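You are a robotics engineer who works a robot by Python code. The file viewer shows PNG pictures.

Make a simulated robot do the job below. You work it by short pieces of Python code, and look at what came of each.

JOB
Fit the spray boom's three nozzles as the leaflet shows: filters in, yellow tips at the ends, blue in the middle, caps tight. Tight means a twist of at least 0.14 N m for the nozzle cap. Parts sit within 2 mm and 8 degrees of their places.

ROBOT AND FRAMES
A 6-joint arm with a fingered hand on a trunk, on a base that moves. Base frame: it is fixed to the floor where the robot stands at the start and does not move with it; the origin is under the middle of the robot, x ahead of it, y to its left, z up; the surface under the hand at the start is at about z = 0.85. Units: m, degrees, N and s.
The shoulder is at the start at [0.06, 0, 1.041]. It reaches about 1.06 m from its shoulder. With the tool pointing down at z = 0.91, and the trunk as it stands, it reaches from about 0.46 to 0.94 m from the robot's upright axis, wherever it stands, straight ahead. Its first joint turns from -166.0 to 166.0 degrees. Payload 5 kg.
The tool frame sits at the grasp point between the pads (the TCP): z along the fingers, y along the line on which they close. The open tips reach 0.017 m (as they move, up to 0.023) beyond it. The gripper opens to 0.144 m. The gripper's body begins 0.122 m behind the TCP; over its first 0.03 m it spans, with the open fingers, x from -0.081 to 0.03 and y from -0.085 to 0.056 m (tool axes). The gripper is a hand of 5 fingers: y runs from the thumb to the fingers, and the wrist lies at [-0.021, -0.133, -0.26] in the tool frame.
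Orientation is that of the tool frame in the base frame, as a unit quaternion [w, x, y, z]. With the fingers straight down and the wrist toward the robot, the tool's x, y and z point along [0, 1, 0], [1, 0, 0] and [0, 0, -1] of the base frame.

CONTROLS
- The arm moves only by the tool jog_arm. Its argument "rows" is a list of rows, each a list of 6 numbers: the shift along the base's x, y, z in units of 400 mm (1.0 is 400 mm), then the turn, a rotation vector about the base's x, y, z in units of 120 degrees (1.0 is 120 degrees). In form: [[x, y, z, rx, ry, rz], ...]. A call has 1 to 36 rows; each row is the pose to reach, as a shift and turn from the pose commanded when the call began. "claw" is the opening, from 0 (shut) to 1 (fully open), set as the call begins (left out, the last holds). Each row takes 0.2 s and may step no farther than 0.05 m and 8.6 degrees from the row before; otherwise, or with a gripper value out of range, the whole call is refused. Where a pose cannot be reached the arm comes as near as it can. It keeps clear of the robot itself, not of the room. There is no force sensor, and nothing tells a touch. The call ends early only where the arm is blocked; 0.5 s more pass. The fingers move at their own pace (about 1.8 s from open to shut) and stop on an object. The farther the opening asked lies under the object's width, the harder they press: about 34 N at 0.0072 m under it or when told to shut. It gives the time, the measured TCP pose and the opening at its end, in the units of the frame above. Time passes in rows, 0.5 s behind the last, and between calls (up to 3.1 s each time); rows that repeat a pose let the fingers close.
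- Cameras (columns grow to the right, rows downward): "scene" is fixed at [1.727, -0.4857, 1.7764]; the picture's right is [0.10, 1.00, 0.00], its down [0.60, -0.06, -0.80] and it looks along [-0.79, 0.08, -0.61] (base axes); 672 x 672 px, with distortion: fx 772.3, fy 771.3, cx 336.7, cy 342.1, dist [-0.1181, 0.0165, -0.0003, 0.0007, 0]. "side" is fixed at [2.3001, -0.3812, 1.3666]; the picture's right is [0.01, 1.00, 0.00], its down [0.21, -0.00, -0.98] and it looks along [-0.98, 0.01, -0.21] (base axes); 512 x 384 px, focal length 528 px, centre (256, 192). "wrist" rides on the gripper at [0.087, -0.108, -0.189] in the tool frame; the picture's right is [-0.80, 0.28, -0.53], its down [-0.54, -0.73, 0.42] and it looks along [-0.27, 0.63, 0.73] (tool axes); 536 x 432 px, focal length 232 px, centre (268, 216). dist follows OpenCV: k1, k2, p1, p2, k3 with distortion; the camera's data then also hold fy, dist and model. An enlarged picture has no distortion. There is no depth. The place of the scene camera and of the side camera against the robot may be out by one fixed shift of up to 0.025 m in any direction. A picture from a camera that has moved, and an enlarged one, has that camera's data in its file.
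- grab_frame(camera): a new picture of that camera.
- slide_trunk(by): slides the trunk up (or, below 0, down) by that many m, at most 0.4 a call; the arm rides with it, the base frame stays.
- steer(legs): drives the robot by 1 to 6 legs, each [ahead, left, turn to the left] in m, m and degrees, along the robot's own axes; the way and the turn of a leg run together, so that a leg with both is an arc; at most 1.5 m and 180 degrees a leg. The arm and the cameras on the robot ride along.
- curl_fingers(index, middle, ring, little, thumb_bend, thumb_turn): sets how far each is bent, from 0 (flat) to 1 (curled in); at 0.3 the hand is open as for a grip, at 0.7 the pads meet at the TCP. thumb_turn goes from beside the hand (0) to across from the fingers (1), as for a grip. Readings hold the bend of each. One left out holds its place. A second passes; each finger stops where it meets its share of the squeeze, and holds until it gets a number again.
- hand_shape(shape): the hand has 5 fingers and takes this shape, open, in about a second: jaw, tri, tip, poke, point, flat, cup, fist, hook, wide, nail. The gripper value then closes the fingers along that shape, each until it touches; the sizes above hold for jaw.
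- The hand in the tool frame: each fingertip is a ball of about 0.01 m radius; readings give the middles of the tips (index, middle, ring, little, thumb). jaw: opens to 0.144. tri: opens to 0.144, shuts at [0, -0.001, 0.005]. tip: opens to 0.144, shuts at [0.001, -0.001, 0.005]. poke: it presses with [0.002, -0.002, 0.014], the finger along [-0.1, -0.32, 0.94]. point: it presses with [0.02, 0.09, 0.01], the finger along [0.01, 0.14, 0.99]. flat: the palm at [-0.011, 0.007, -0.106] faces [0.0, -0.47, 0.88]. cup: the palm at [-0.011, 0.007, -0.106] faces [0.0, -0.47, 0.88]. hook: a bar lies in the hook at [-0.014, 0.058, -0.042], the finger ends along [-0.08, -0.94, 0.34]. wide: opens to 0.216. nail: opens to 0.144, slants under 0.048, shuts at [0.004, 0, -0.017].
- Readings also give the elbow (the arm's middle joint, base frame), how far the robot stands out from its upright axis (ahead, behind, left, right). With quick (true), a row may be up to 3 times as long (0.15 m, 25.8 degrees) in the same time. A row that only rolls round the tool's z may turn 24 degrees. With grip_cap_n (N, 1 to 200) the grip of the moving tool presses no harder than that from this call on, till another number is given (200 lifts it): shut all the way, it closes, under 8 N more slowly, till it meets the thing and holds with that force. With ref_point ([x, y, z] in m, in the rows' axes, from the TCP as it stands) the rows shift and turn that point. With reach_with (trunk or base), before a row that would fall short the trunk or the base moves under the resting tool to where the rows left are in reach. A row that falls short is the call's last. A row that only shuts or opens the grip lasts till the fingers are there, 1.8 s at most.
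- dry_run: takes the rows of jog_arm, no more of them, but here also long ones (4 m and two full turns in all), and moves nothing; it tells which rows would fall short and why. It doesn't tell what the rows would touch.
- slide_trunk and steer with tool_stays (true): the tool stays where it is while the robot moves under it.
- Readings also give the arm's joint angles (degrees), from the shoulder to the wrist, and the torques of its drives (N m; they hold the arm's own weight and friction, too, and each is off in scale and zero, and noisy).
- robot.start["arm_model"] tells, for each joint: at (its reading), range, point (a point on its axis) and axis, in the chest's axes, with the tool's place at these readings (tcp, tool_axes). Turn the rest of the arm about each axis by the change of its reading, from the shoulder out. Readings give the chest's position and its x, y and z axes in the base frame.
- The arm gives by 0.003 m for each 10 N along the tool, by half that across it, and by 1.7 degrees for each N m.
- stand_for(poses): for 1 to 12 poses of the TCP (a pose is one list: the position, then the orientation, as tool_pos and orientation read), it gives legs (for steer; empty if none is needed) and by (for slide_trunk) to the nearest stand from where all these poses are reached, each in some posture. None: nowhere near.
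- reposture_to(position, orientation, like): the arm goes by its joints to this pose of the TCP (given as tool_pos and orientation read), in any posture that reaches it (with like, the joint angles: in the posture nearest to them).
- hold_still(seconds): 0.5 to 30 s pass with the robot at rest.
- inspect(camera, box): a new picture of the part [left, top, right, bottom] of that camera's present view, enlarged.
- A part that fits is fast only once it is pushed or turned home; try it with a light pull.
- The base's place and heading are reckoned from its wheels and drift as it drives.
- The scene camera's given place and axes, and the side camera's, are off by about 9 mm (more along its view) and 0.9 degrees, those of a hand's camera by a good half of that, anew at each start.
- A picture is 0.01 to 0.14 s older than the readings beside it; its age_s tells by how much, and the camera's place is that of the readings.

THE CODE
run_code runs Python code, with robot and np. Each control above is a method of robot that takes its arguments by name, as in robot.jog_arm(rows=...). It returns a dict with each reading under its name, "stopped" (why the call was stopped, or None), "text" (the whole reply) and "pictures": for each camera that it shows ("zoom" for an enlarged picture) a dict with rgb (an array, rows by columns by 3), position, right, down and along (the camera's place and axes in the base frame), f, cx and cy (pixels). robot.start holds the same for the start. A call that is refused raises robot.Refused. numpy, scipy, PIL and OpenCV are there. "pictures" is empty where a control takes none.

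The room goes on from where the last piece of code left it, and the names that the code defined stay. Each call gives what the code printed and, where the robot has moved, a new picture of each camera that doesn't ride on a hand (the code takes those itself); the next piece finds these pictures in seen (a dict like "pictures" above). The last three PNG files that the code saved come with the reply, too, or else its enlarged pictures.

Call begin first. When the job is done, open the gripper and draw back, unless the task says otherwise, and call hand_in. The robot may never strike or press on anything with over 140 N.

Request:
begin()

```text
The code runs in /workdir/runs/start0.
clock: 0.0
tool_pos: [0.538, -0.0219, 1.1637]
orientation: [0.0, 0.707, 0.707, 0.0]
grip_width: 0.1437
shape: jaw
bend: [0.3, 0.3, 0.3, 0.3, 0.3, 0.97]
fingertips: [[0.0092, 0.0817, 0.0048], [-0.0154, 0.0818, 0.0063], [-0.0388, 0.0827, -0.0004], [-0.061, 0.0796, -0.0251], [-0.0007, -0.0829, 0.0031]]
joint angles: [7.3, -16.6, 0.0, 107.4, -11.1, 61.6, -25.8]
joint torques: [1.11, -13.53, 0.99, -18.69, 0.51, -2.16, 0.02]
elbow: [-0.0038, 0.0072, 1.3925]
trunk travel left (down, up): [-0.45, 0.14]
robot x, y, heading: [0.001, -0.004, -0.1]
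stands out: [0.646, 0.319, 0.319, 0.319]
chest position: [0.0001, 0.0009, 1.0403]
chest axes: [[1.0, 0.0, -0.0004], [0.0, 1.0, -0.0003], [0.0004, 0.0003, 1.0]]
at 0 s; pictures: scene, side
```

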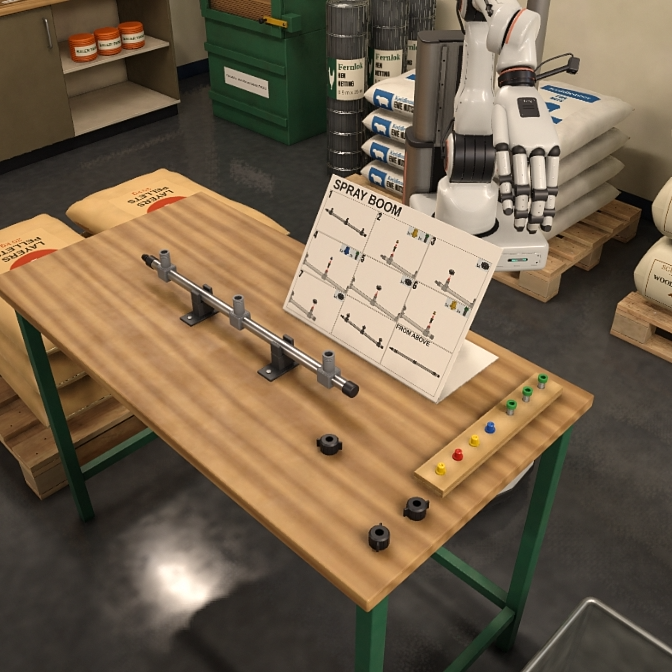

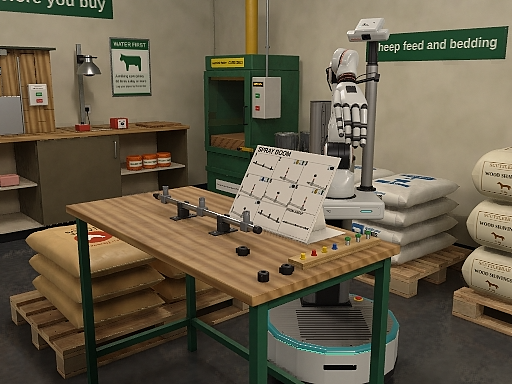

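```python
from PIL import Image
import cv2, json
print({k:v for k,v in robot.start.items() if k not in ('pictures','text')})
def save(p,name):
    Image.fromarray(p['rgb']).save(name)
r=robot.inspect(camera='scene',box=[275,165,515,405]); save(r['pictures']['zoom'],'a.png')
print({k:v for k,v in r['pictures']['zoom'].items() if k!='rgb'}, r['pictures']['zoom']['rgb'].shape)
r=robot.inspect(camera='scene',box=[350,360,570,580]); save(r['pictures']['zoom'],'b.png')
r=robot.inspect(camera='scene',box=[130,220,380,470]); save(r['pictures']['zoom'],'c.png')
```

```text
{'stopped': None, 'clock': 0.0, 'tool_pos': [0.538, -0.0219, 1.1637], 'orientation': [0.0, 0.707, 0.707, 0.0], 'grip_width': 0.1437, 'shape': 'jaw', 'bend': [0.3, 0.3, 0.3, 0.3, 0.3, 0.97], 'fingertips': [[0.0092, 0.0817, 0.0048], [-0.0154, 0.0818, 0.0063], [-0.0388, 0.0827, -0.0004], [-0.061, 0.0796, -0.0251], [-0.0007, -0.0829, 0.0031]], 'joint angles': [7.3, -16.6, 0.0, 107.4, -11.1, 61.6, -25.8], 'joint torques': [1.11, -13.53, 0.99, -18.69, 0.51, -2.16, 0.02], 'elbow': [-0.0038, 0.0072, 1.3925], 'trunk travel left (down, up)': [-0.45, 0.14], 'robot x, y, heading': [0.001, -0.004, -0.1], 'stands out': [0.646, 0.319, 0.319, 0.319], 'chest position': [0.0001, 0.0009, 1.0403], 'chest axes': [[1.0, 0.0, -0.0004], [0.0, 1.0, -0.0003], [0.0004, 0.0003, 1.0]], 'arm_model': {'at': [7.29, -16.61, 0.0, 107.35, -11.08, 61.56, -25.77], 'range': [[-164.0, 164.0], [-84.0, 118.0], [0.0, 0.0], [2.0, 147.0], [-164.0, 164.0], [-164.0, 164.0], [-172.0, 172.0]], 'point': [[0.0597, -0.0003, -0.1714], [0.0596, -0.0003, 0.0003], [0.0295, 0.0035, 0.1019], [-0.0036, 0.0076, 0.3504], [0.1271, -0.0091, 0.3879], [0.4038, -0.0445, 0.3844], [0.4459, -0.0445, 0.3285]], 'axis': [[0.0004, 0.0003, -1.0], [0.1268, 0.9919, 0.0004], [0.0, 0.0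, 0.0], [0.1268, 0.9919, 0.0004], [0.9918, -0.1268, -0.0126], [0.6018, 0.7798, -0.1724], [0.6021, 0.0002, -0.7984]], 'slides': [False, False, False, False, False, False, False], 'tcp': [0.5372, -0.0231, 0.1242], 'tool_axes': [[0.0, 1.0, 0.0003], [1.0, 0.0, 0.0004], [0.0004, 0.0003, -1.0]]}}
{'position': array([ 1.727 , -0.4857,  1.7764]), 'right': array([0.0985, 0.9951, 0.    ]), 'down': array([ 0.6034, -0.0597, -0.7952]), 'along': array([-0.7914,  0.0784, -0.6063]), 'f': 2137.0, 'cx': 172.4, 'cy': 496.5, 'age_s': 0.028} (672, 672, 3)
at 0 s; pictures: a.png, b.png, c.png
```

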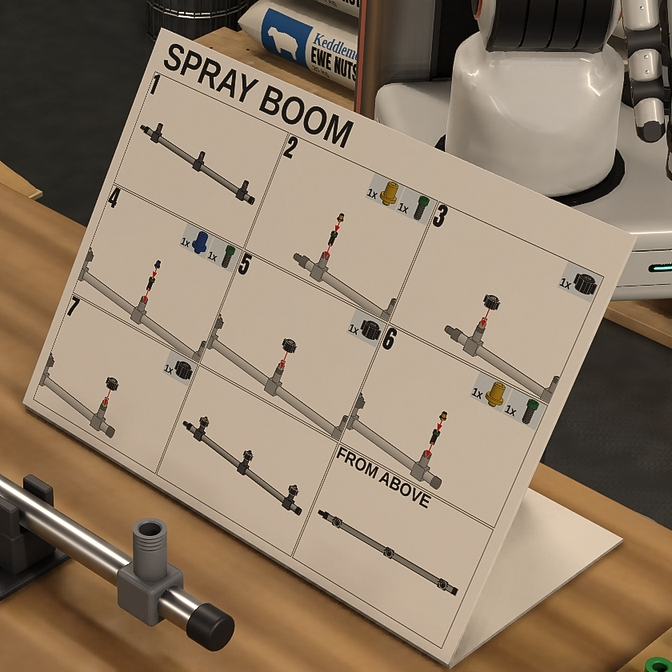

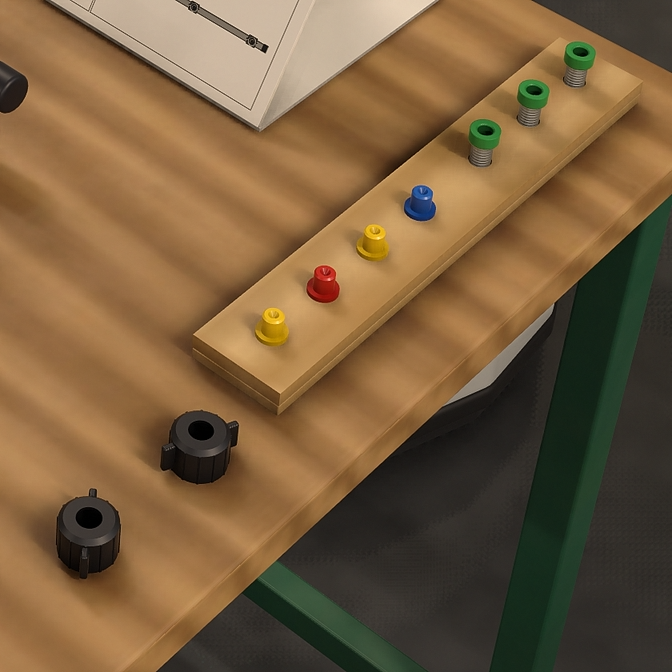

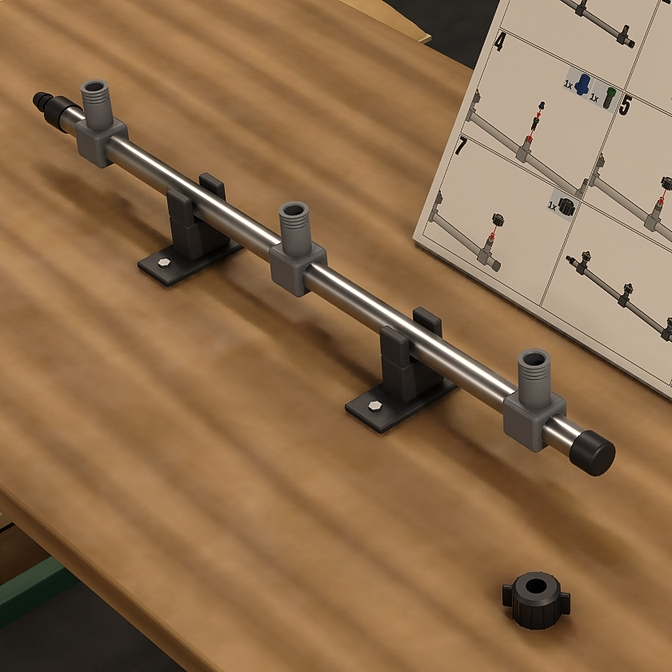

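```python
r=robot.inspect(camera='scene',box=[360,205,490,335]); save(r['pictures']['zoom'],'a.png')
r=robot.inspect(camera='scene',box=[280,225,400,345]); save(r['pictures']['zoom'],'b.png')
r=robot.inspect(camera='scene',box=[330,280,460,410]); save(r['pictures']['zoom'],'c.png')
```

```text
at 0 s; pictures: a.png, b.png, c.png
```

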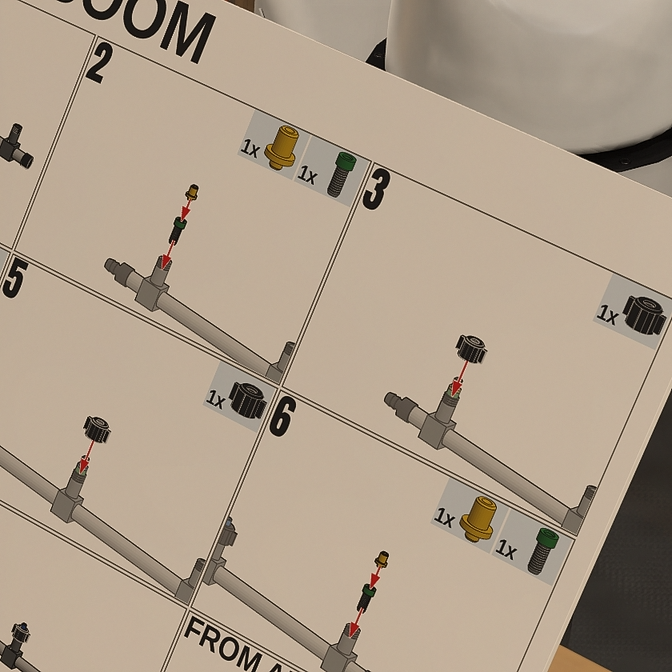

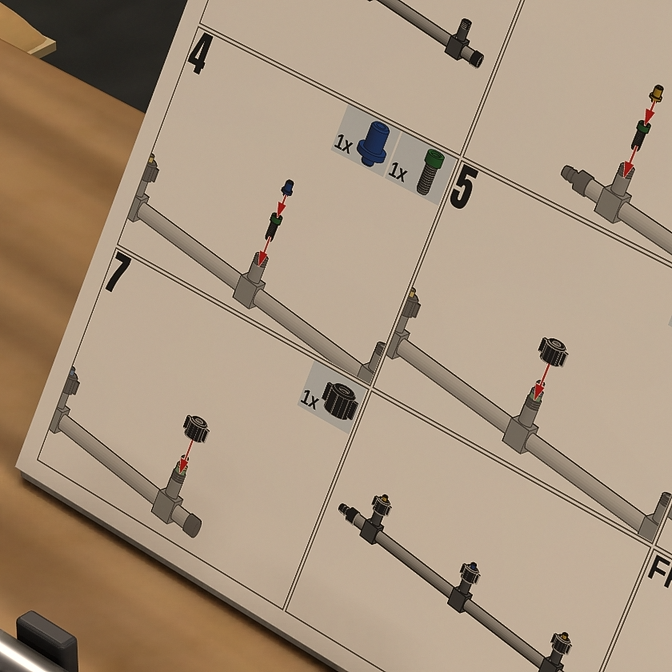

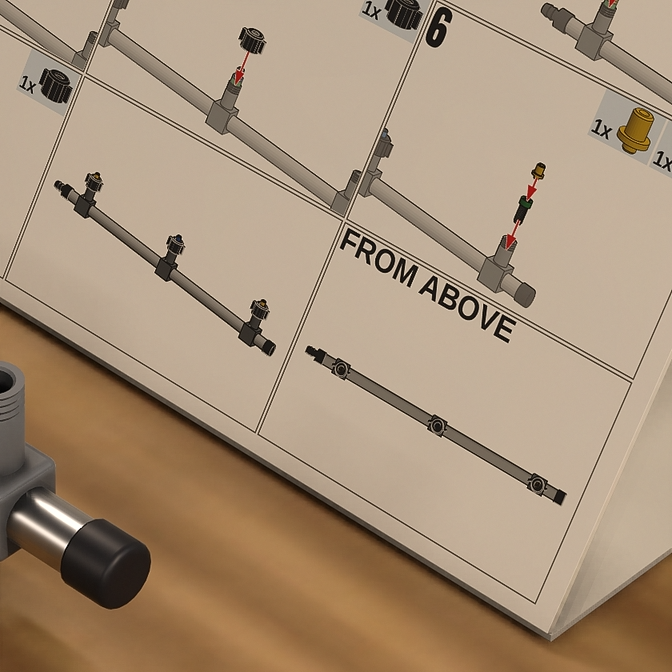

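```python
r=robot.inspect(camera='side',box=[220,140,348,250]); save(r['pictures']['zoom'],'a.png')
r=robot.inspect(camera='side',box=[245,200,385,300]); save(r['pictures']['zoom'],'b.png')
r=robot.grab_frame(camera='wrist'); save(r['pictures']['wrist'],'c.png')
print({k:v for k,v in r['pictures']['wrist'].items() if k!='rgb'})
print(r['text'])
```

```text
{'position': array([0.4289, 0.0654, 1.3519]), 'right': array([ 0.284 , -0.7955,  0.5351]), 'down': array([-0.7256, -0.5432, -0.4225]), 'along': array([ 0.6269, -0.2683, -0.7315]), 'f': 232.1, 'cx': 268.0, 'cy': 216.0, 'age_s': 0.025}
taken
at 0 s; pictures: a.png, b.png, c.png
```

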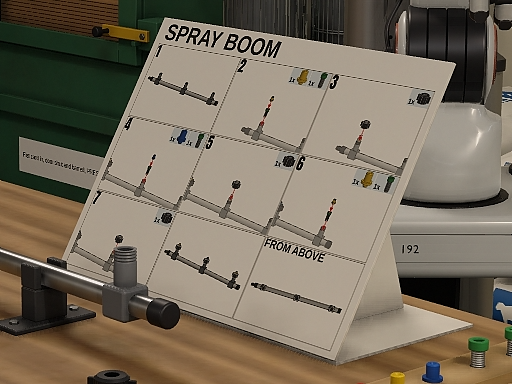

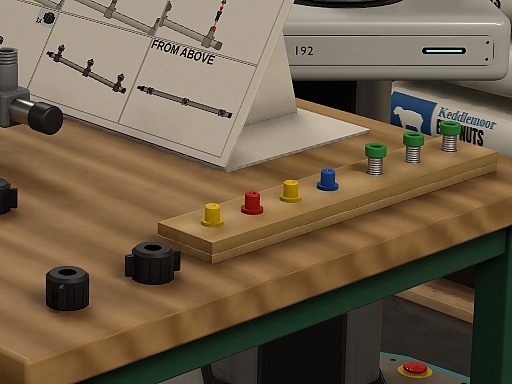

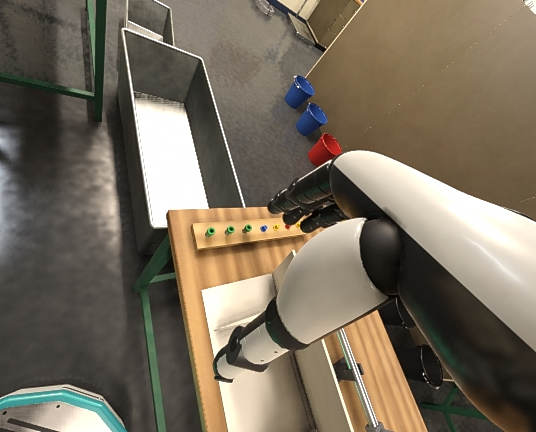

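```python
from scipy.spatial.transform import Rotation as Rot
np.set_printoptions(precision=4,suppress=True,linewidth=150)
S0=robot.start['pictures']
print({k:{kk:vv for kk,vv in v.items() if kk!='rgb'} for k,v in S0.items()})
def ray(p,u,v):
    x=(u-p['cx'])/p['f']; y=(v-p['cy'])/p.get('fy',p['f'])
    if 'dist' in p:
        x,y=cv2.undistortPoints(np.array([[[x,y]]],float),np.eye(3),np.array(p['dist'],float))[0,0]
    d=x*np.array(p['right'])+y*np.array(p['down'])+np.array(p['along'])
    return np.array(p['position'],float),d/np.linalg.norm(d)
def onz(p,u,v,z):
    o,d=ray(p,u,v); return o+d*(z-o[2])/d[2]
def tri(rays):
    A=np.zeros((3,3));b=np.zeros(3)
    for o,d in rays:
        M=np.eye(3)-np.outer(d,d);A+=M;b+=M@o
    X=np.linalg.solve(A,b)
    return X,[float(np.linalg.norm(np.cross(X-o,d))) for o,d in rays]
def proj(p,X):
    d=np.array(X)-p['position']
    c=np.array([d@p['right'],d@p['down'],d@p['along']])
    x,y=c[0]/c[2],c[1]/c[2]
    if 'dist' in p:
        k=p['dist'];r2=x*x+y*y;s=1+k[0]*r2+k[1]*r2*r2
        x,y=x*s+2*k[2]*x*y+k[3]*(r2+2*x*x),y*s+k[2]*(r2+2*y*y)+2*k[3]*x*y
    return np.array([p['cx']+p['f']*x,p['cy']+p.get('fy',p['f'])*y])
sc,sd=S0['scene'],S0['side']
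for n,a,b in [('corner near',(369,601),(252,297)),('corner right',(593,396),(398,247)),('noz3',(329,354),(251.5,211.5)),('noz2',(239,297),(202,198)),('noz1',(164,252),(165,186)),('cap',(329,438),(242,248)),('cap2',(416,502),(286,265)),('cap3',(379,531),(263,272)),('yel',(441,465),(303,253)),('filt',(543,377),(368,231)),('leaf TL',(333,174),(258,145)),('leaf TR',(502,250),(340,158)),('leaf BR',(437,403),(306,244))]:
    print(n,*tri([ray(sc,*a),ray(sd,*b)]))
for n,a in [('c1',(369,601)),('c2',(593,396)),('c3',(197,194)),('c4',(0,275)),('leaf BL',(283,309)),('leaf back',(498,357))]:
    print(n,onz(sc,*a,0.85))
```

```text
{'scene': {'position': array([ 1.727 , -0.4857,  1.7764]), 'right': array([0.0985, 0.9951, 0.    ]), 'down': array([ 0.6034, -0.0597, -0.7952]), 'along': array([-0.7914,  0.0784, -0.6063]), 'f': 772.3, 'cx': 336.7, 'cy': 342.1, 'fy': 771.3, 'dist': array([-0.1181,  0.0165, -0.0003,  0.0007,  0.    ]), 'model': 'radial', 'age_s': 0.028}, 'wrist': {'position': array([0.4289, 0.0654, 1.3519]), 'right': array([ 0.284 , -0.7955,  0.5351]), 'down': array([-0.7256, -0.5432, -0.4225]), 'along': array([ 0.6269, -0.2683, -0.7315]), 'f': 232.1, 'cx': 268.0, 'cy': 216.0, 'age_s': 0.025}, 'side': {'position': array([ 2.3001, -0.3812,  1.3666]), 'right': array([0.007, 1.   , 0.   ]), 'down': array([ 0.2139, -0.0015, -0.9769]), 'along': array([-0.9768,  0.0069, -0.2139]), 'f': 527.5, 'cx': 256.0, 'cy': 192.0, 'age_s': 0.04}}
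corner near [ 1.1107 -0.381   0.847 ] [0.0014758906164000938, 0.0014758906164001409]
corner right [0.7255 0.0806 0.847 ] [0.006079058083400046, 0.006079058083400078]
noz3 [ 0.6747 -0.3895  0.9462] [0.005532852783685253, 0.005532852783685355]
noz2 [ 0.4869 -0.555   0.9487] [0.0038092241702634695, 0.0038092241702633407]
noz1 [ 0.3119 -0.7124  0.9557] [0.004506035658473173, 0.0045060356584730055]
cap [ 0.8056 -0.4098  0.8697] [0.002488434860847342, 0.0024884348608473377]
cap2 [ 0.9608 -0.2898  0.8731] [0.0014796580060953757, 0.001479658006095424]
cap3 [ 1.0091 -0.353   0.8718] [0.0009288649037188642, 0.0009288649037188881]
yel [ 0.9002 -0.2393  0.8859] [0.0009821179588007662, 0.0009821179588009306]
filt [ 0.717  -0.0173  0.8954] [0.002502000285751414, 0.0025020002857515473]
leaf TL [ 0.3124 -0.3563  1.1142] [0.003373080350311916, 0.0033730803503120273]
leaf TR [ 0.6343 -0.0991  1.1134] [0.002430081100255577, 0.0024300811002557266]
leaf BR [ 0.722  -0.2098  0.8551] [0.003737222251242025, 0.0037372222512420516]
c1 [ 1.1124 -0.3799  0.85  ]
c2 [0.7267 0.0858 0.85  ]
c3 [-0.1699 -0.6733  0.85  ]
c4 [ 0.1885 -1.1105  0.85  ]
leaf BL [ 0.3925 -0.4667  0.85  ]
leaf back [ 0.5961 -0.0595  0.85  ]
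at 0 s; pictures: none, as the robot has not moved
```

```python
ST={}
def q2R(q): return Rot.from_quat([q[1],q[2],q[3],q[0]])
def R2q(R):
    q=R.as_quat(); return [q[3],q[0],q[1],q[2]]
def upd(r):
    ST['r']=r
    if 'tool_pos' in r:
        ST['p']=np.array(r['tool_pos']);ST['R']=q2R(r['orientation'])
    return r
upd(robot.start); ST['cp']=ST['p'].copy(); ST['cR']=Rot.from_matrix(np.array([[0,1,0],[1,0,0],[0,0,-1.]]).T)
R0=ST['cR']
def Ryaw(a): return Rot.from_euler('z',a,degrees=True)*R0
def yaw_of(R):
    y=R.apply([0,1,0]); return np.degrees(np.arctan2(y[1],y[0]))
def show(r=None):
    r=r or ST['r']
    print('t',r['clock'],'p',r['tool_pos'],'yaw %.1f'%yaw_of(q2R(r['orientation'])),'z',q2R(r['orientation']).apply([0,0,1]),'w',r['grip_width'],'stop',r['stopped'],'J',r['joint angles'])
def mkrows(poses):
    return [list((np.array(p)-ST['cp'])/0.4)+list((R*ST['cR'].inv()).as_rotvec(degrees=True)/120) for p,R in poses]
def interp(p0,Ra,p1,Rb,step=0.03,astep=6):
    rv=(Rb*Ra.inv()).as_rotvec(degrees=True)
    n=max(1,int(np.ceil(max(np.linalg.norm(p1-p0)/step,np.linalg.norm(rv)/astep)-1e-9)))
    return [(p0+(p1-p0)*i/n,Rot.from_rotvec(rv*i/n,degrees=True)*Ra) for i in range(1,n+1)]
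def run(poses,**kw):
    for i in range(0,len(poses),36):
        ch=poses[i:i+36]
        r=upd(robot.jog_arm(rows=[[float(x) for x in row] for row in mkrows(ch)],**kw))
        if r['stopped']:
            print('STOPPED',r['stopped'],r['text']); ST['cp']=ST['p'].copy();ST['cR']=ST['R']; raise RuntimeError('stopped')
        ST['cp']=np.array(ch[-1][0],float);ST['cR']=ch[-1][1]
    return r
def go(p=None,R=None,d=None,step=0.03,astep=6,hold=1,**kw):
    p=ST['cp'].copy() if p is None else np.array(p,float)
    if d is not None: p=p+np.array(d)
    R=ST['cR'] if R is None else R
    ps=interp(ST['cp'],ST['cR'],p,R,step,astep)
    return run(ps+[ps[-1]]*hold,**kw)
def zoom(cam,box): 
    r=robot.inspect(camera=cam,box=[float(b) for b in box]); return r['pictures']['zoom']
def frame(cam): return robot.grab_frame(camera=cam)['pictures'][cam]
r=go(d=[0,0,0.04]); print(r['text'])
r=upd(robot.hand_shape(shape='tip')); print(r['text'])
r=go(claw=0.11,hold=8); print(r['text'])
save(frame('wrist'),'a.png')
c=proj(sc,ST['p']); save(zoom('scene',[c[0]-60,c[1]-80,c[0]+60,c[1]+40]),'b.png')
c=proj(sd,ST['p']); save(zoom('side',[c[0]-50,c[1]-55,c[0]+50,c[1]+20]),'c.png')
```

```text
clock: 1.0
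tool_pos: [0.5372, -0.0242, 1.2045]
orientation: [0.0, 0.707, 0.707, -0.001]
grip_width: 0.1437
shape: jaw
bend: [0.3, 0.3, 0.3, 0.3, 0.3, 0.97]
fingertips: [[0.0092, 0.0817, 0.0048], [-0.0154, 0.0818, 0.0063], [-0.0388, 0.0827, -0.0004], [-0.061, 0.0796, -0.0251], [-0.0007, -0.0829, 0.0031]]
joint angles: [7.4, -15.8, 0.0, 101.1, -13.5, 68.1, -27.4]
joint torques: [1.78, -13.72, 1.32, -18.31, 0.67, -2.11, -0.15]
elbow: [0.0031, 0.0078, 1.3928]
joints allow a turn about the tool's z of: [110.0, -100.0]
trunk travel left (down, up): [-0.45, 0.14]
robot x, y, heading: [0.001, -0.004, -0.1]
stands out: [0.646, 0.319, 0.319, 0.319]
chest position: [0.0001, 0.0009, 1.0402]
chest axes: [[1.0, 0.0, -0.0004], [0.0, 1.0, -0.0003], [0.0004, 0.0003, 1.0]]
clock: 1.9
tool_pos: [0.537, -0.0242, 1.2045]
orientation: [0.0, 0.708, 0.706, -0.001]
grip_width: 0.1399
shape: tip
bend: [0.32, 0.9, 0.92, 0.93, 0.31, 0.97]
fingertips: [[-0.0003, 0.0768, 0.005], [-0.0133, -0.0046, -0.0601], [-0.036, -0.0104, -0.0706], [-0.0527, -0.0123, -0.0819], [-0.0007, -0.0829, 0.0031]]
joint angles: [7.3, -15.8, 0.0, 101.1, -13.6, 68.1, -27.2]
joint torques: [1.58, -13.02, 0.94, -18.62, 0.59, -2.17, -0.05]
elbow: [0.0031, 0.0078, 1.3928]
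trunk travel left (down, up): [-0.45, 0.14]
robot x, y, heading: [0.001, -0.004, -0.1]
stands out: [0.627, 0.319, 0.319, 0.319]
chest position: [0.0001, 0.0009, 1.0403]
chest axes: [[1.0, 0.0, -0.0003], [0.0, 1.0, -0.0003], [0.0003, 0.0003, 1.0]]
clock: 5.8
tool_pos: [0.5371, -0.0242, 1.2043]
orientation: [0.0, 0.707, 0.707, 0.0]
grip_width: 0.0148
shape: tip
bend: [0.66, 0.93, 0.95, 0.96, 0.66, 1.0]
fingertips: [[0.0005, 0.0173, 0.0047], [-0.0122, -0.0054, -0.0662], [-0.0359, -0.0097, -0.0782], [-0.0528, -0.011, -0.0877], [-0.0004, -0.0187, 0.004]]
joint angles: [7.4, -15.8, 0.0, 101.1, -13.5, 68.2, -27.4]
joint torques: [1.42, -13.11, 1.18, -18.25, 0.47, -2.06, -0.08]
elbow: [0.0031, 0.0078, 1.3928]
joints allow a turn about the tool's z of: [110.0, -100.0]
trunk travel left (down, up): [-0.45, 0.14]
robot x, y, heading: [0.001, -0.004, -0.1]
stands out: [0.598, 0.319, 0.319, 0.319]
chest position: [0.0001, 0.0009, 1.0403]
chest axes: [[1.0, 0.0, -0.0004], [0.0, 1.0, -0.0003], [0.0004, 0.0003, 1.0]]
at 6 s; pictures: scene, side, a.png, b.png, c.png
```

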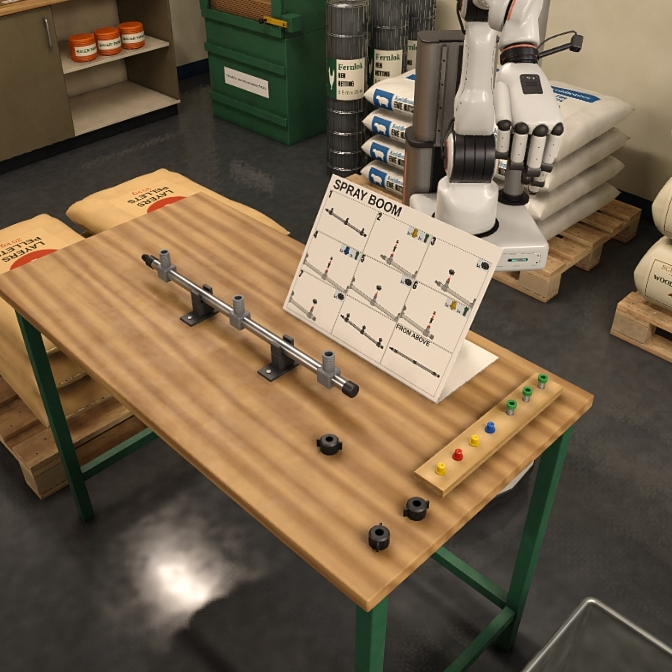

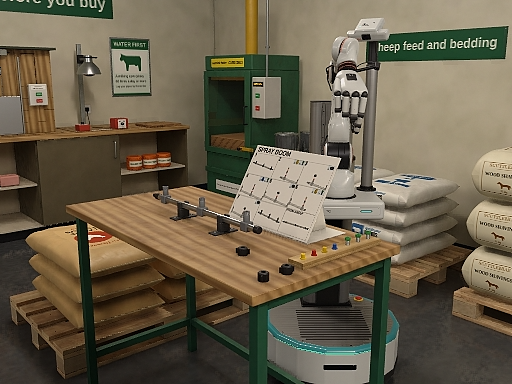

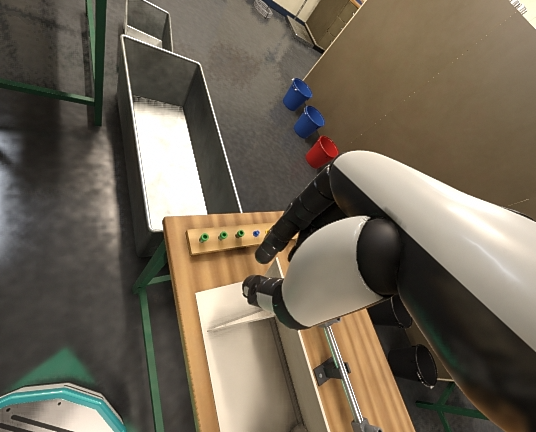

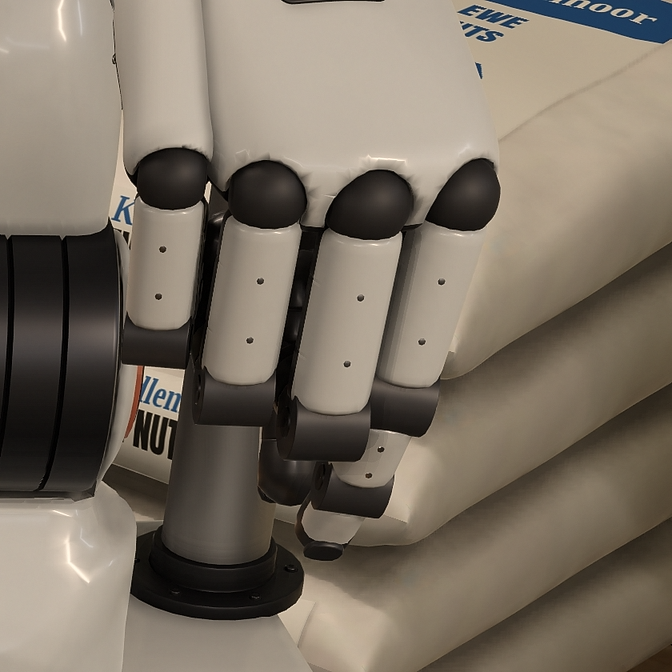

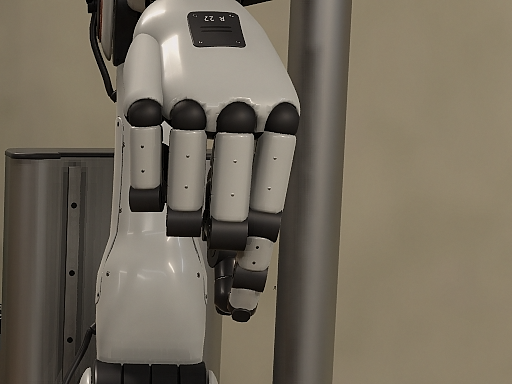

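```python
r=go(p=[0.6,-0.1,1.22],R=Ryaw(-75),hold=2); show()
def zc(cam,X,half,p0=None):
    p0=p0 or (sc if cam=='scene' else sd if cam=='side' else frame('wrist'))
    c=proj(p0,X); H,W=p0['rgb'].shape[:2]
    hx=half; hy=half*H/W
    return zoom(cam,[c[0]-hx,c[1]-hy,c[0]+hx,c[1]+hy])
save(zc('wrist',ST['p'],45),'a.png')
save(zc('scene',ST['p']+[0,0,0.02],56),'b.png')
save(zc('side',ST['p']+[0,0,0.02],42),'c.png')
```

```text
t 9.6 p [0.5997, -0.1008, 1.2203] yaw -75.2 z [ 0.0022 -0.0017 -1.    ] w 0.0148 stop None J [-2.7, 7.0, 0.0, 75.2, -70.5, 107.7, 41.3]
at 10 s; pictures: scene, side, a.png, b.png, c.png
```

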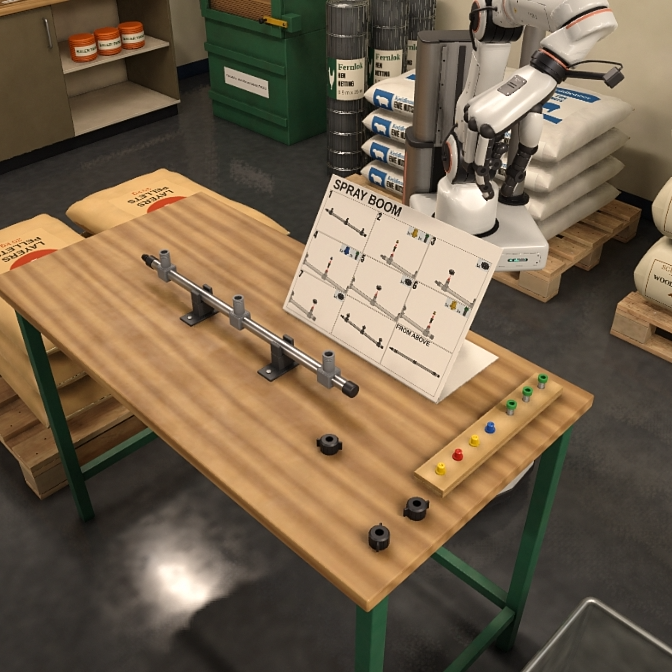

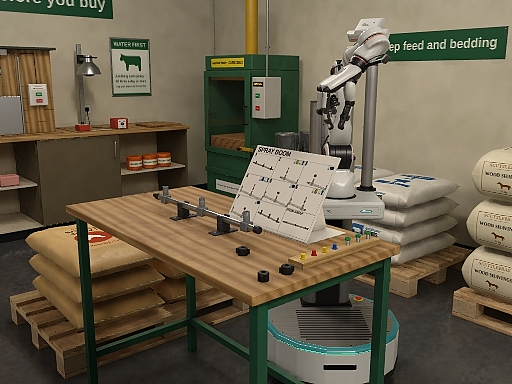

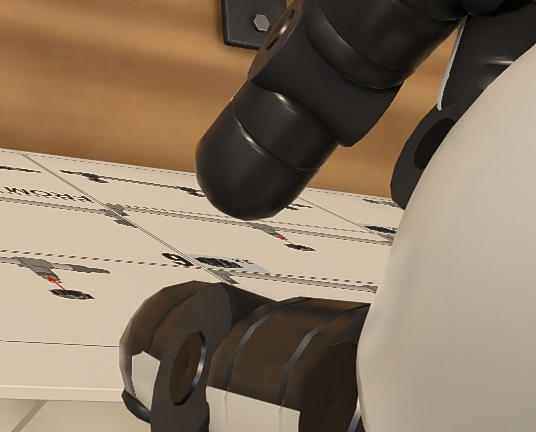

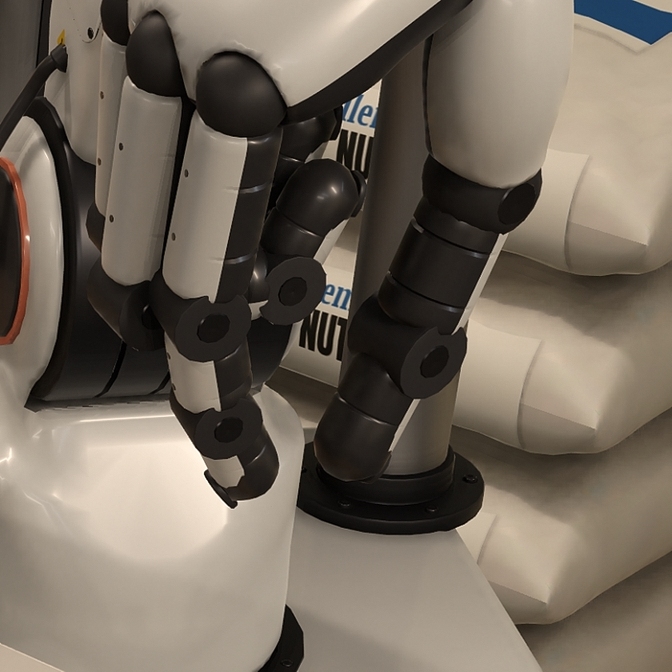

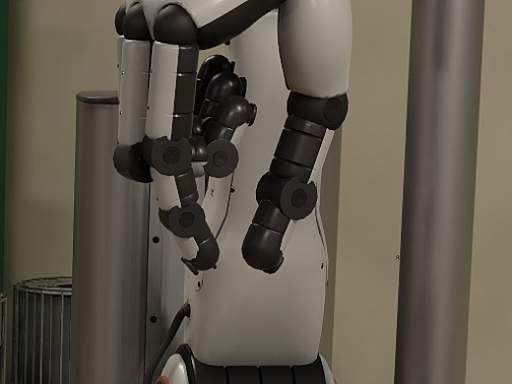

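```python
from scipy.optimize import least_squares
AM=robot.start['arm_model']
def fk(q):
    R=Rot.identity();t=np.zeros(3);pts=[]
    for i in range(7):
        a=np.array(AM['axis'][i]);p=np.array(AM['point'][i])
        pts.append(R.apply(p)+t)
        if i==2: continue
        Ri=Rot.from_rotvec(a/np.linalg.norm(a)*(q[i]-AM['at'][i]),degrees=True)
        t=R.apply(p-Ri.apply(p))+t; R=R*Ri
    return R.apply(AM['tcp'])+t, R*Rot.from_matrix(np.array(AM['tool_axes']).T), np.array(pts)
p,R,pts=fk(ST['r']['joint angles']); print(p+ST['r']['chest position'],ST['p'],yaw_of(R))
TU=np.array([np.cos(np.radians(40)),np.sin(np.radians(40)),0]);TV=np.array([TU[1],-TU[0],0])
def uv(u,v,z=0): return u*TU+v*TV+[0,0,z]
def touv(X): return np.array([X@TU,X@TV,X[2]])
def ik(P,R,chest,head,q0=None):
    Rc=Rot.from_euler('z',head,degrees=True)
    Pl=Rc.inv().apply(P-chest);Rl=Rc.inv()*R
    idx=[0,1,3,4,5,6]
    q0=np.array(AM['at'] if q0 is None else q0,float)
    def f(x):
        q=q0.copy();q[idx]=x;p,Rr,_=fk(q)
        return np.r_[p-Pl,0.2*(Rr*Rl.inv()).as_rotvec()]
    rg=np.array(AM['range'])[idx]
    s=least_squares(f,q0[idx],bounds=(rg[:,0],rg[:,1]))
    q=q0.copy();q[idx]=s.x
    return q,np.linalg.norm(s.fun),Rc.apply(fk(q)[2])+chest
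LTL=np.array([0.3124,-0.3563,1.1142]);LTR=np.array([0.6343,-0.0991,1.1134])
def segd(a,b,c,d):
    s=np.linspace(0,1,40)[:,None]
    A=a+(b-a)*s;B=c+(d-c)*s
    return np.min(np.linalg.norm(A[:,None]-B[None],axis=2))
items={'noz1':(0.3119,-0.7124,0.97),'noz2':(0.4869,-0.555,0.97),'noz3':(0.6747,-0.3895,0.97),'cap1':(0.8056,-0.4098,0.865),'cap2':(0.9608,-0.2898,0.865),'cap3':(1.0091,-0.353,0.865),'yel':(0.9002,-0.2393,0.885),'f3':(0.717,-0.0173,0.895),'f1':(0.778,-0.091,0.895)}
for u0,cz in [(0.26,1.15)]:
  for n,P in items.items():
    print(n,touv(np.array(P)))
    for yaw in [-130,-110,-90,-70,-50,-30,-10,10,30]:
        q,e,pts=ik(np.array(P),Ryaw(yaw),uv(u0,0.06,cz),-50)
        if e<1e-3: print('   ',yaw,q.round(0),'clear %.3f'%segd(pts[3],pts[5],LTL,LTR))
```

```text
[ 0.5989 -0.1003  1.2217] [ 0.5997 -0.1008  1.2203] -75.03841213189615
noz1 [-0.219   0.7462  0.97  ]
    -130 [ 31.  48.   0.  66. -53.  55.  56.] clear 0.190
    -110 [ 35.  44.   0.  73. -38.  38.  36.] clear 0.189
    -90 [ 39.  43.   0.  74. -10.  30.  -5.] clear 0.191
    -70 [ 43.  46.   0.  69.  15.  38. -50.] clear 0.198
    -50 [ 45.  52.   0.  58.  21.  56. -79.] clear 0.198
    -30 [  47.   64.    0.   37.   14.   80. -101.] clear 0.172
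noz2 [0.0162 0.7381 0.97  ]
    -130 [ 11.  33.   0.  91. -62.  60.  81.] clear 0.207
    -110 [ 15.  28.   0.  99. -59.  41.  71.] clear 0.192
    -90 [ 19.  25.   0. 103. -44.  24.  47.] clear 0.179
    -70 [ 24.  25.   0. 103.   5.  17. -17.] clear 0.170
    -50 [ 29.  28.   0.  99.  34.  30. -70.] clear 0.170
    -30 [ 32.  33.   0.  91.  33.  48. -96.] clear 0.178
    -10 [  33.   40.    0.   80.   25.   67. -115.] clear 0.188
    10 [  33.   48.    0.   66.   14.   87. -132.] clear 0.188
    30 [  32.   57.    0.   49.   -1.  108. -152.] clear 0.171
noz3 [0.2665 0.7321 0.97  ]
    -130 [-13.  32.   0.  92. -63.  77.  93.] clear 0.202
    -110 [-12.  26.   0. 102. -64.  59.  87.] clear 0.188
    -90 [ -9.  21.   0. 109. -63.  41.  78.] clear 0.173
    -70 [ -4.  18.   0. 113. -52.  23.  59.] clear 0.164
    -50 [  2.  18.   0. 114.   2.  13. -10.] clear 0.165
    -30 [  7.  21.   0. 110.  40.  25. -73.] clear 0.174
    -10 [ 10.  25.   0. 103.  39.  43. -99.] clear 0.188
    10 [  12.   31.    0.   93.   30.   61. -117.] clear 0.204
    30 [  12.   38.    0.   82.   18.   80. -133.] clear 0.213
cap1 [0.3537 0.8318 0.865 ]
    -130 [-18.  60.   0.  59. -64.  85.  90.] clear 0.139
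    -110 [-18.  52.   0.  74. -63.  64.  88.] clear 0.150
    -90 [-15.  47.   0.  85. -64.  45.  83.] clear 0.149
    -70 [-12.  43.   0.  91. -62.  26.  73.] clear 0.146
    -50 [ -7.  42.   0.  93. -30.  11.  30.] clear 0.148
    -30 [ -3.  43.   0.  90.  40.  17. -62.] clear 0.154
    -10 [  1.  47.   0.  83.  43.  35. -91.] clear 0.161
    10 [   3.   53.    0.   72.   33.   54. -108.] clear 0.161
    30 [   3.   62.    0.   56.   20.   76. -124.] clear 0.145
cap2 [0.5497 0.8396 0.865 ]
    -110 [-32.  72.   0.  38. -65.  90.  77.] clear 0.111
    -90 [-31.  60.   0.  59. -61.  65.  77.] clear 0.143
    -70 [-28.  54.   0.  71. -58.  44.  70.] clear 0.146
    -50 [-25.  50.   0.  77. -47.  26.  51.] clear 0.142
    -30 [-20.  50.   0.  78.  -5.  17.  -3.] clear 0.144
    -10 [-17.  52.   0.  74.  30.  27. -60.] clear 0.151
    10 [-14.  58.   0.  63.  31.  46. -88.] clear 0.148
    30 [ -12.   67.    0.   46.   22.   69. -106.] clear 0.121
cap3 [0.5461 0.9191 0.865 ]
    -70 [-25.  68.   0.  45. -51.  53.  52.] clear 0.111
    -50 [-22.  63.   0.  54. -35.  36.  31.] clear 0.128
    -30 [-18.  63.   0.  54.  -5.  30. -12.] clear 0.133
    -10 [-15.  67.   0.  46.  16.  41. -53.] clear 0.120
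    10 [-12.  86.   0.  12.  12.  70. -78.] clear 0.025
yel [0.5358 0.762  0.885 ]
    -130 [-34.  63.   0.  52. -65. 101.  92.] clear 0.153
    -110 [-34.  53.   0.  69. -63.  80.  91.] clear 0.171
    -90 [-33.  46.   0.  82. -64.  60.  88.] clear 0.167
    -70 [-31.  41.   0.  91. -65.  41.  82.] clear 0.150
    -50 [-27.  38.   0.  96. -60.  22.  69.] clear 0.134
    -30 [-22.  38.   0.  97. -10.  10.   7.] clear 0.131
    -10 [-17.  40.   0.  94.  44.  21. -71.] clear 0.145
    10 [-14.  44.   0.  86.  41.  39. -96.] clear 0.160
    30 [ -12.   50.    0.   75.   31.   58. -113.] clear 0.166
f3 [0.5381 0.4741 0.895 ]
    -130 [-53.  30.   0. 109. -52.  84. 125.] clear 0.237
    -110 [-55.  25.   0. 117. -58.  73. 120.] clear 0.237
    -90 [-56.  20.   0. 126. -66.  60. 117.] clear 0.227
    -70 [-54.  15.   0. 134. -76.  46. 116.] clear 0.205
    -50 [-49.  10.   0. 140. -91.  32. 117.] clear 0.176
    -30 [ -42.    8.    0.  143. -119.   17.  129.] clear 0.143
    -10 [-34.   8.   0. 143. -24. -10.  23.] clear 0.107
    10 [ -26.   11.    0.  139.   90.   23. -130.] clear 0.071
    30 [ -22.   15.    0.  133.   64.   37. -132.] clear 0.043
f1 [0.5375 0.5698 0.895 ]
    -130 [-45.  38.   0.  95. -56.  87. 116.] clear 0.211
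    -110 [-46.  32.   0. 105. -61.  73. 112.] clear 0.204
    -90 [-46.  27.   0. 114. -67.  58. 109.] clear 0.185
    -70 [-44.  22.   0. 122. -76.  42. 107.] clear 0.154
    -50 [-39.  18.   0. 128. -88.  26. 107.] clear 0.113
    -30 [-33.  17.   0. 131.  68. -10. -53.] clear 0.072
    -10 [ -26.   17.    0.  129.  105.   10. -122.] clear 0.044
    10 [ -21.   21.    0.  124.   71.   27. -117.] clear 0.057
    30 [ -18.   25.    0.  117.   52.   43. -125.] clear 0.091
at 10 s; pictures: none, as the robot has not moved
```

```python
def sync():
    ST['cp']=ST['p'].copy();ST['cR']=ST['R']
r=go(p=[0.55,-0.05,1.22],R=Ryaw(-20),hold=1)
r=upd(robot.slide_trunk(by=0.07)); sync(); show()
r=upd(robot.steer(legs=[[0,0,-50],[0.03,0.27,0]])); sync(); print(r['text'])
save(frame('wrist'),'a.png')
```

```text
t 13.9 p [0.5502, -0.0502, 1.2889] yaw -20.0 z [-0.0007  0.0044 -1.    ] w 0.0148 stop None J [4.3, -13.6, 0.0, 97.0, -30.5, 72.0, -2.0]
clock: 18.1
tool_pos: [0.5365, -0.3093, 1.2904]
orientation: [0.0, 0.985, 0.17, 0.0]
grip_width: 0.0148
shape: tip
bend: [0.66, 0.93, 0.95, 0.96, 0.66, 1.0]
fingertips: [[0.0005, 0.0173, 0.0047], [-0.0122, -0.0054, -0.0662], [-0.0359, -0.0097, -0.0782], [-0.0528, -0.011, -0.0877], [-0.0004, -0.0187, 0.004]]
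joint angles: [4.2, -13.5, 0.0, 96.7, -30.8, 72.1, -2.0]
joint torques: [0.48, -14.6, 1.41, -17.91, -0.35, -2.22, -0.02]
elbow: [0.2394, 0.1374, 1.4649]
trunk travel left (down, up): [-0.52, 0.07]
robot x, y, heading: [0.2271, 0.1452, -50.4]
stands out: [0.611, 0.319, 0.319, 0.319]
chest position: [0.2257, 0.1471, 1.1103]
chest axes: [[0.6385, -0.7696, -0.0005], [0.7696, 0.6385, 0.0001], [0.0002, -0.0004, 1.0]]
at 18 s; pictures: scene, side, a.png
```

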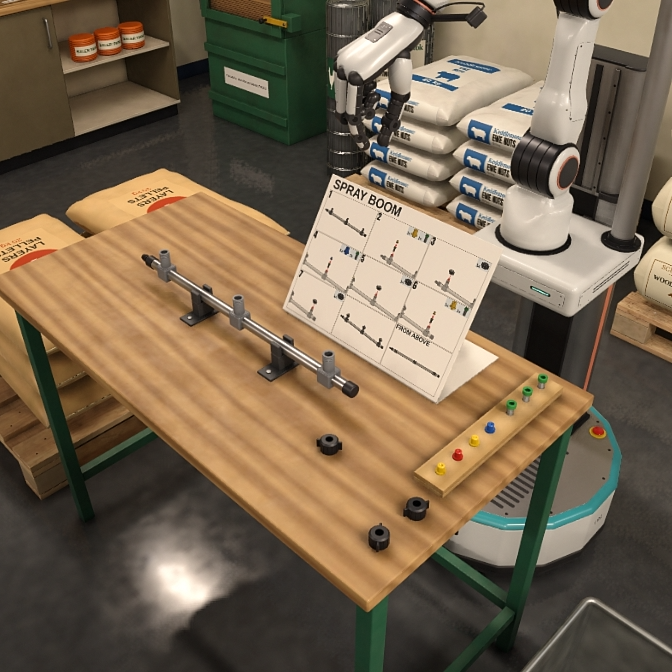

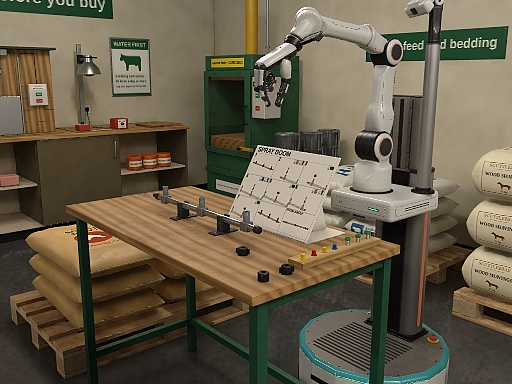

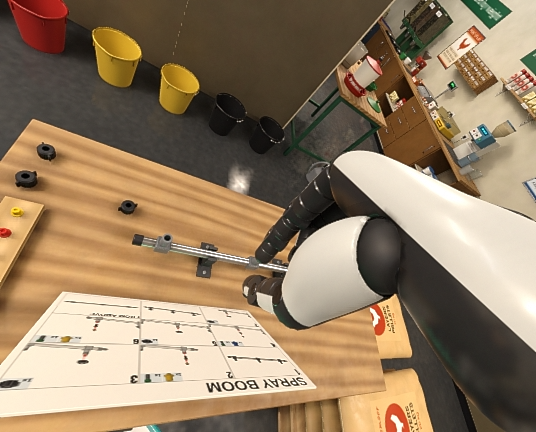

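```python
r=upd(robot.steer(legs=[[0.035,0,0]])); sync(); print(r['text'])
r=go(p=uv(0.27,0.76,1.25),R=Ryaw(-70)); show()
r=go(p=uv(0.27,0.76,1.05),hold=3); show()
save(frame('wrist'),'a.png')
```

```text
clock: 19.3
tool_pos: [0.5603, -0.3347, 1.291]
orientation: [-0.001, 0.985, 0.171, 0.002]
grip_width: 0.0148
shape: tip
bend: [0.66, 0.93, 0.95, 0.96, 0.66, 1.0]
fingertips: [[0.0005, 0.0173, 0.0047], [-0.0122, -0.0054, -0.0662], [-0.0359, -0.0097, -0.0782], [-0.0528, -0.011, -0.0877], [-0.0004, -0.0187, 0.004]]
joint angles: [4.3, -13.5, 0.0, 96.7, -30.7, 72.2, -2.1]
joint torques: [1.04, -13.88, 1.14, -18.51, -0.58, -2.19, -0.19]
elbow: [0.2615, 0.1116, 1.4654]
trunk travel left (down, up): [-0.52, 0.07]
robot x, y, heading: [0.2439, 0.1189, -50.5]
stands out: [0.611, 0.319, 0.319, 0.319]
chest position: [0.2474, 0.1216, 1.1107]
chest axes: [[0.6392, -0.7691, -0.0006], [0.7691, 0.6392, -0.0003], [0.0006, -0.0002, 1.0]]
t 21.9 p [0.6937, -0.4091, 1.2513] yaw -69.9 z [ 0.  0. -1.] w 0.0148 stop None J [-3.3, 8.5, 0.0, 79.0, -34.8, 68.7, 8.2]
t 24.0 p [0.6942, -0.4088, 1.0514] yaw -69.9 z [ 0.  0. -1.] w 0.0148 stop None J [-3.4, 11.9, 0.0, 103.0, -35.5, 38.1, 30.9]
at 24 s; pictures: scene, side, a.png
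```

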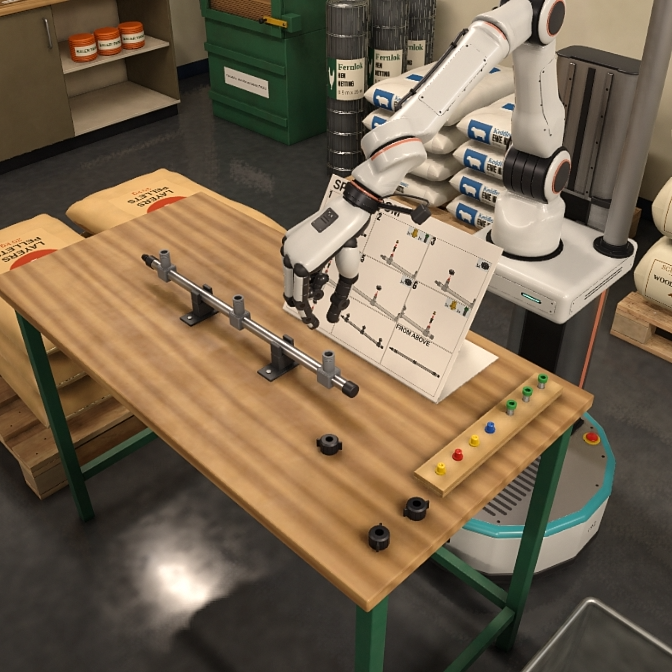

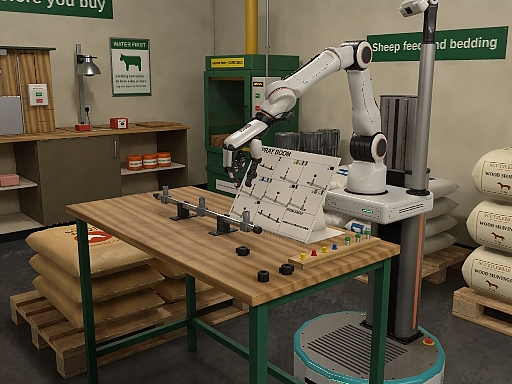

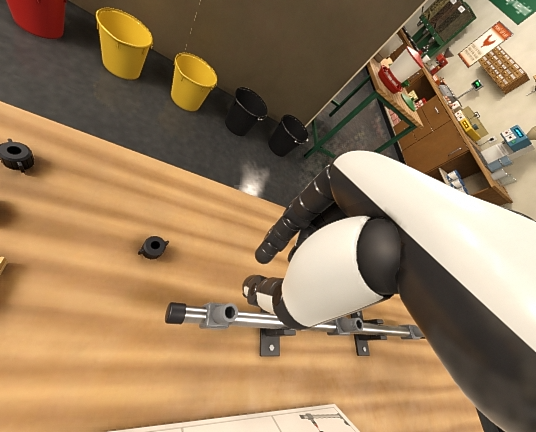

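```python
save(zoom('wrist',[180,280,270,352]),'a.png')
save(zoom('wrist',[110,212,200,284]),'b.png')
save(zoom('scene',[273,320,385,432]),'c.png')
```

```text
at 24 s; pictures: a.png, b.png, c.png
```

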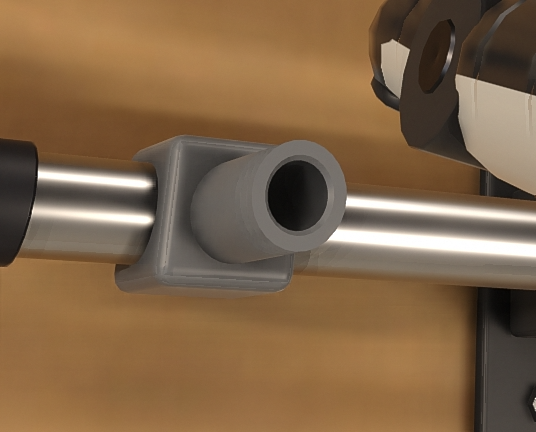

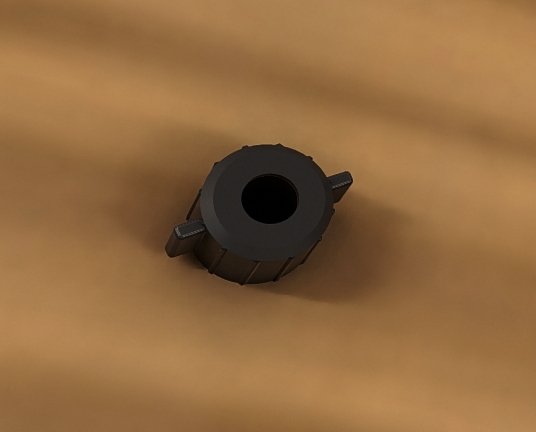

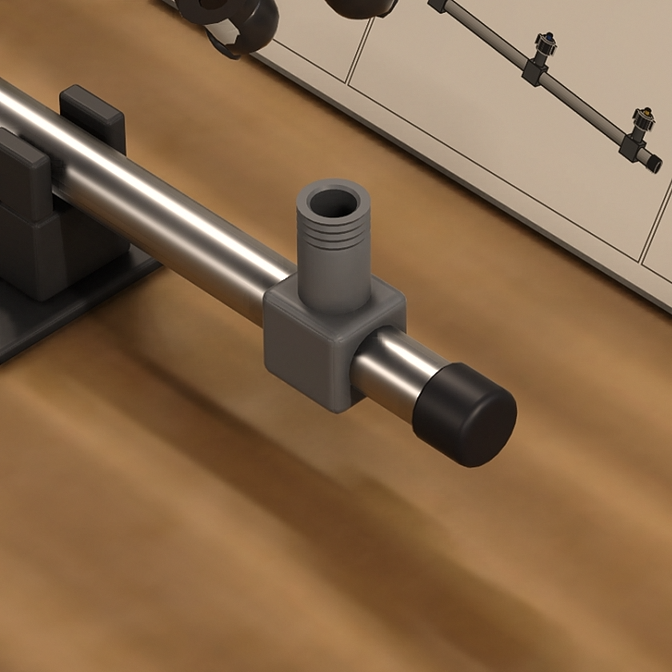

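```python
from scipy.ndimage import map_coordinates, gaussian_filter
def projN(p,X):
    d=np.asarray(X)-p['position']
    z=d@p['along']
    return np.stack([p['cx']+p['f']*(d@p['right'])/z,p['cy']+p['f']*(d@p['down'])/z],-1)
def camR(p): return Rot.from_matrix(np.array([p['right'],p['down'],p['along']]).T)
w0=S0['wrist']
HE_R=R0.inv()*camR(w0); HE_t=R0.inv().apply(w0['position']-np.array(robot.start['tool_pos']))
print(HE_R.as_matrix().T,HE_t)
w=frame('wrist'); print((ST['R'].inv()*camR(w)).as_matrix().T, ST['R'].inv().apply(w['position']-ST['p']))
def rect(p,C,half=0.03,n=400,ax=None):
    ex,ey=(np.array([0,1.,0]),np.array([1.,0,0])) if ax is None else ax
    s=np.linspace(-half,half,n)
    X=np.array(C)+s[None,:,None]*ex+s[:,None,None]*ey
    q=projN(p,X).astype(np.float32)-0.5
    return cv2.remap(p['rgb'],q[...,0],q[...,1],cv2.INTER_CUBIC)
def gray(p): return p['rgb'].astype(float).mean(2)
def circ(p,C,r,pol=1,win=0.002,img=None,arc=(0,360),iters=3,fixr=False,sig=1.0):
    g=gaussian_filter(np.log(gray(p)+8) if img is None else img,sig)
    C=np.array(C,float)
    th=np.radians(np.linspace(arc[0],arc[1],90,endpoint=False)); U=np.stack([np.cos(th),np.sin(th),0*th],1)
    for it in range(iters):
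        rr=r+np.linspace(-win,win,61)
        q=projN(p,C+U[:,None,:]*rr[None,:,None])-0.5
        v=map_coordinates(g,[q[...,1],q[...,0]],order=1,mode='nearest')
        dv=np.gradient(v,axis=1); dv=np.abs(dv) if pol==0 else dv*pol
        k=dv.argmax(1); P=C+U*rr[k][:,None]
        s=least_squares(lambda x:(np.linalg.norm(P[:,:2]-x[:2],axis=1)-(r if fixr else x[2]))*1000,np.r_[C[:2],r],loss='cauchy',f_scale=0.15,x_scale=1e-3)
        C[:2]=s.x[:2]
        if not fixr: r=s.x[2]
        win=max(win*0.5,0.0006)
    return C,r,float(np.mean(np.abs(s.fun)<0.25))
def drawc(p,circs,img=None):
    im=(p['rgb'] if img is None else img).copy()
    th=np.linspace(0,2*np.pi,25)[:-1]
    for C,r in circs:
        for q in projN(p,np.array(C)+r*np.stack([np.cos(th),np.sin(th),0*th],1)):
            cv2.circle(im,(int(q[0]),int(q[1])),1,(255,0,255),-1)
    return im
def sv(im,name): Image.fromarray(im).save(name)
z1=zoom('wrist',[180,280,270,352]); C=onz(z1,297,195,0.95); o1=circ(z1,C,0.0063);print(o1)
z2=zoom('wrist',[110,212,200,284]); C=onz(z2,270,198,0.872); o2=circ(z2,C,0.007);print(o2)
z3=zoom('scene',[273,320,385,432]); C=onz(z3,333,203,0.95); o3=circ(z3,C,0.0063);print(o3)
sv(np.hstack([rect(z1,o1[0]),rect(z2,o2[0]),rect(z3,o3[0])]),'a.png')
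```

```text
[[-0.7956  0.284  -0.5352]
 [-0.5432 -0.7255  0.4225]
 [-0.2683  0.6268  0.7315]] [ 0.0873 -0.1091 -0.1882]
[[-0.7966  0.2844 -0.5334]
 [-0.5429 -0.7247  0.4243]
 [-0.2659  0.6276  0.7317]] [ 0.0856 -0.1079 -0.188 ]
(array([ 0.6667, -0.3905,  0.95  ]), np.float64(0.006840018435436987), 1.0)
(array([ 0.8031, -0.4035,  0.872 ]), np.float64(0.006620429706745023), 0.8444444444444444)
(array([ 0.6808, -0.3963,  0.95  ]), np.float64(0.006776248531283885), 0.8555555555555555)
at 24 s; pictures: a.png
```

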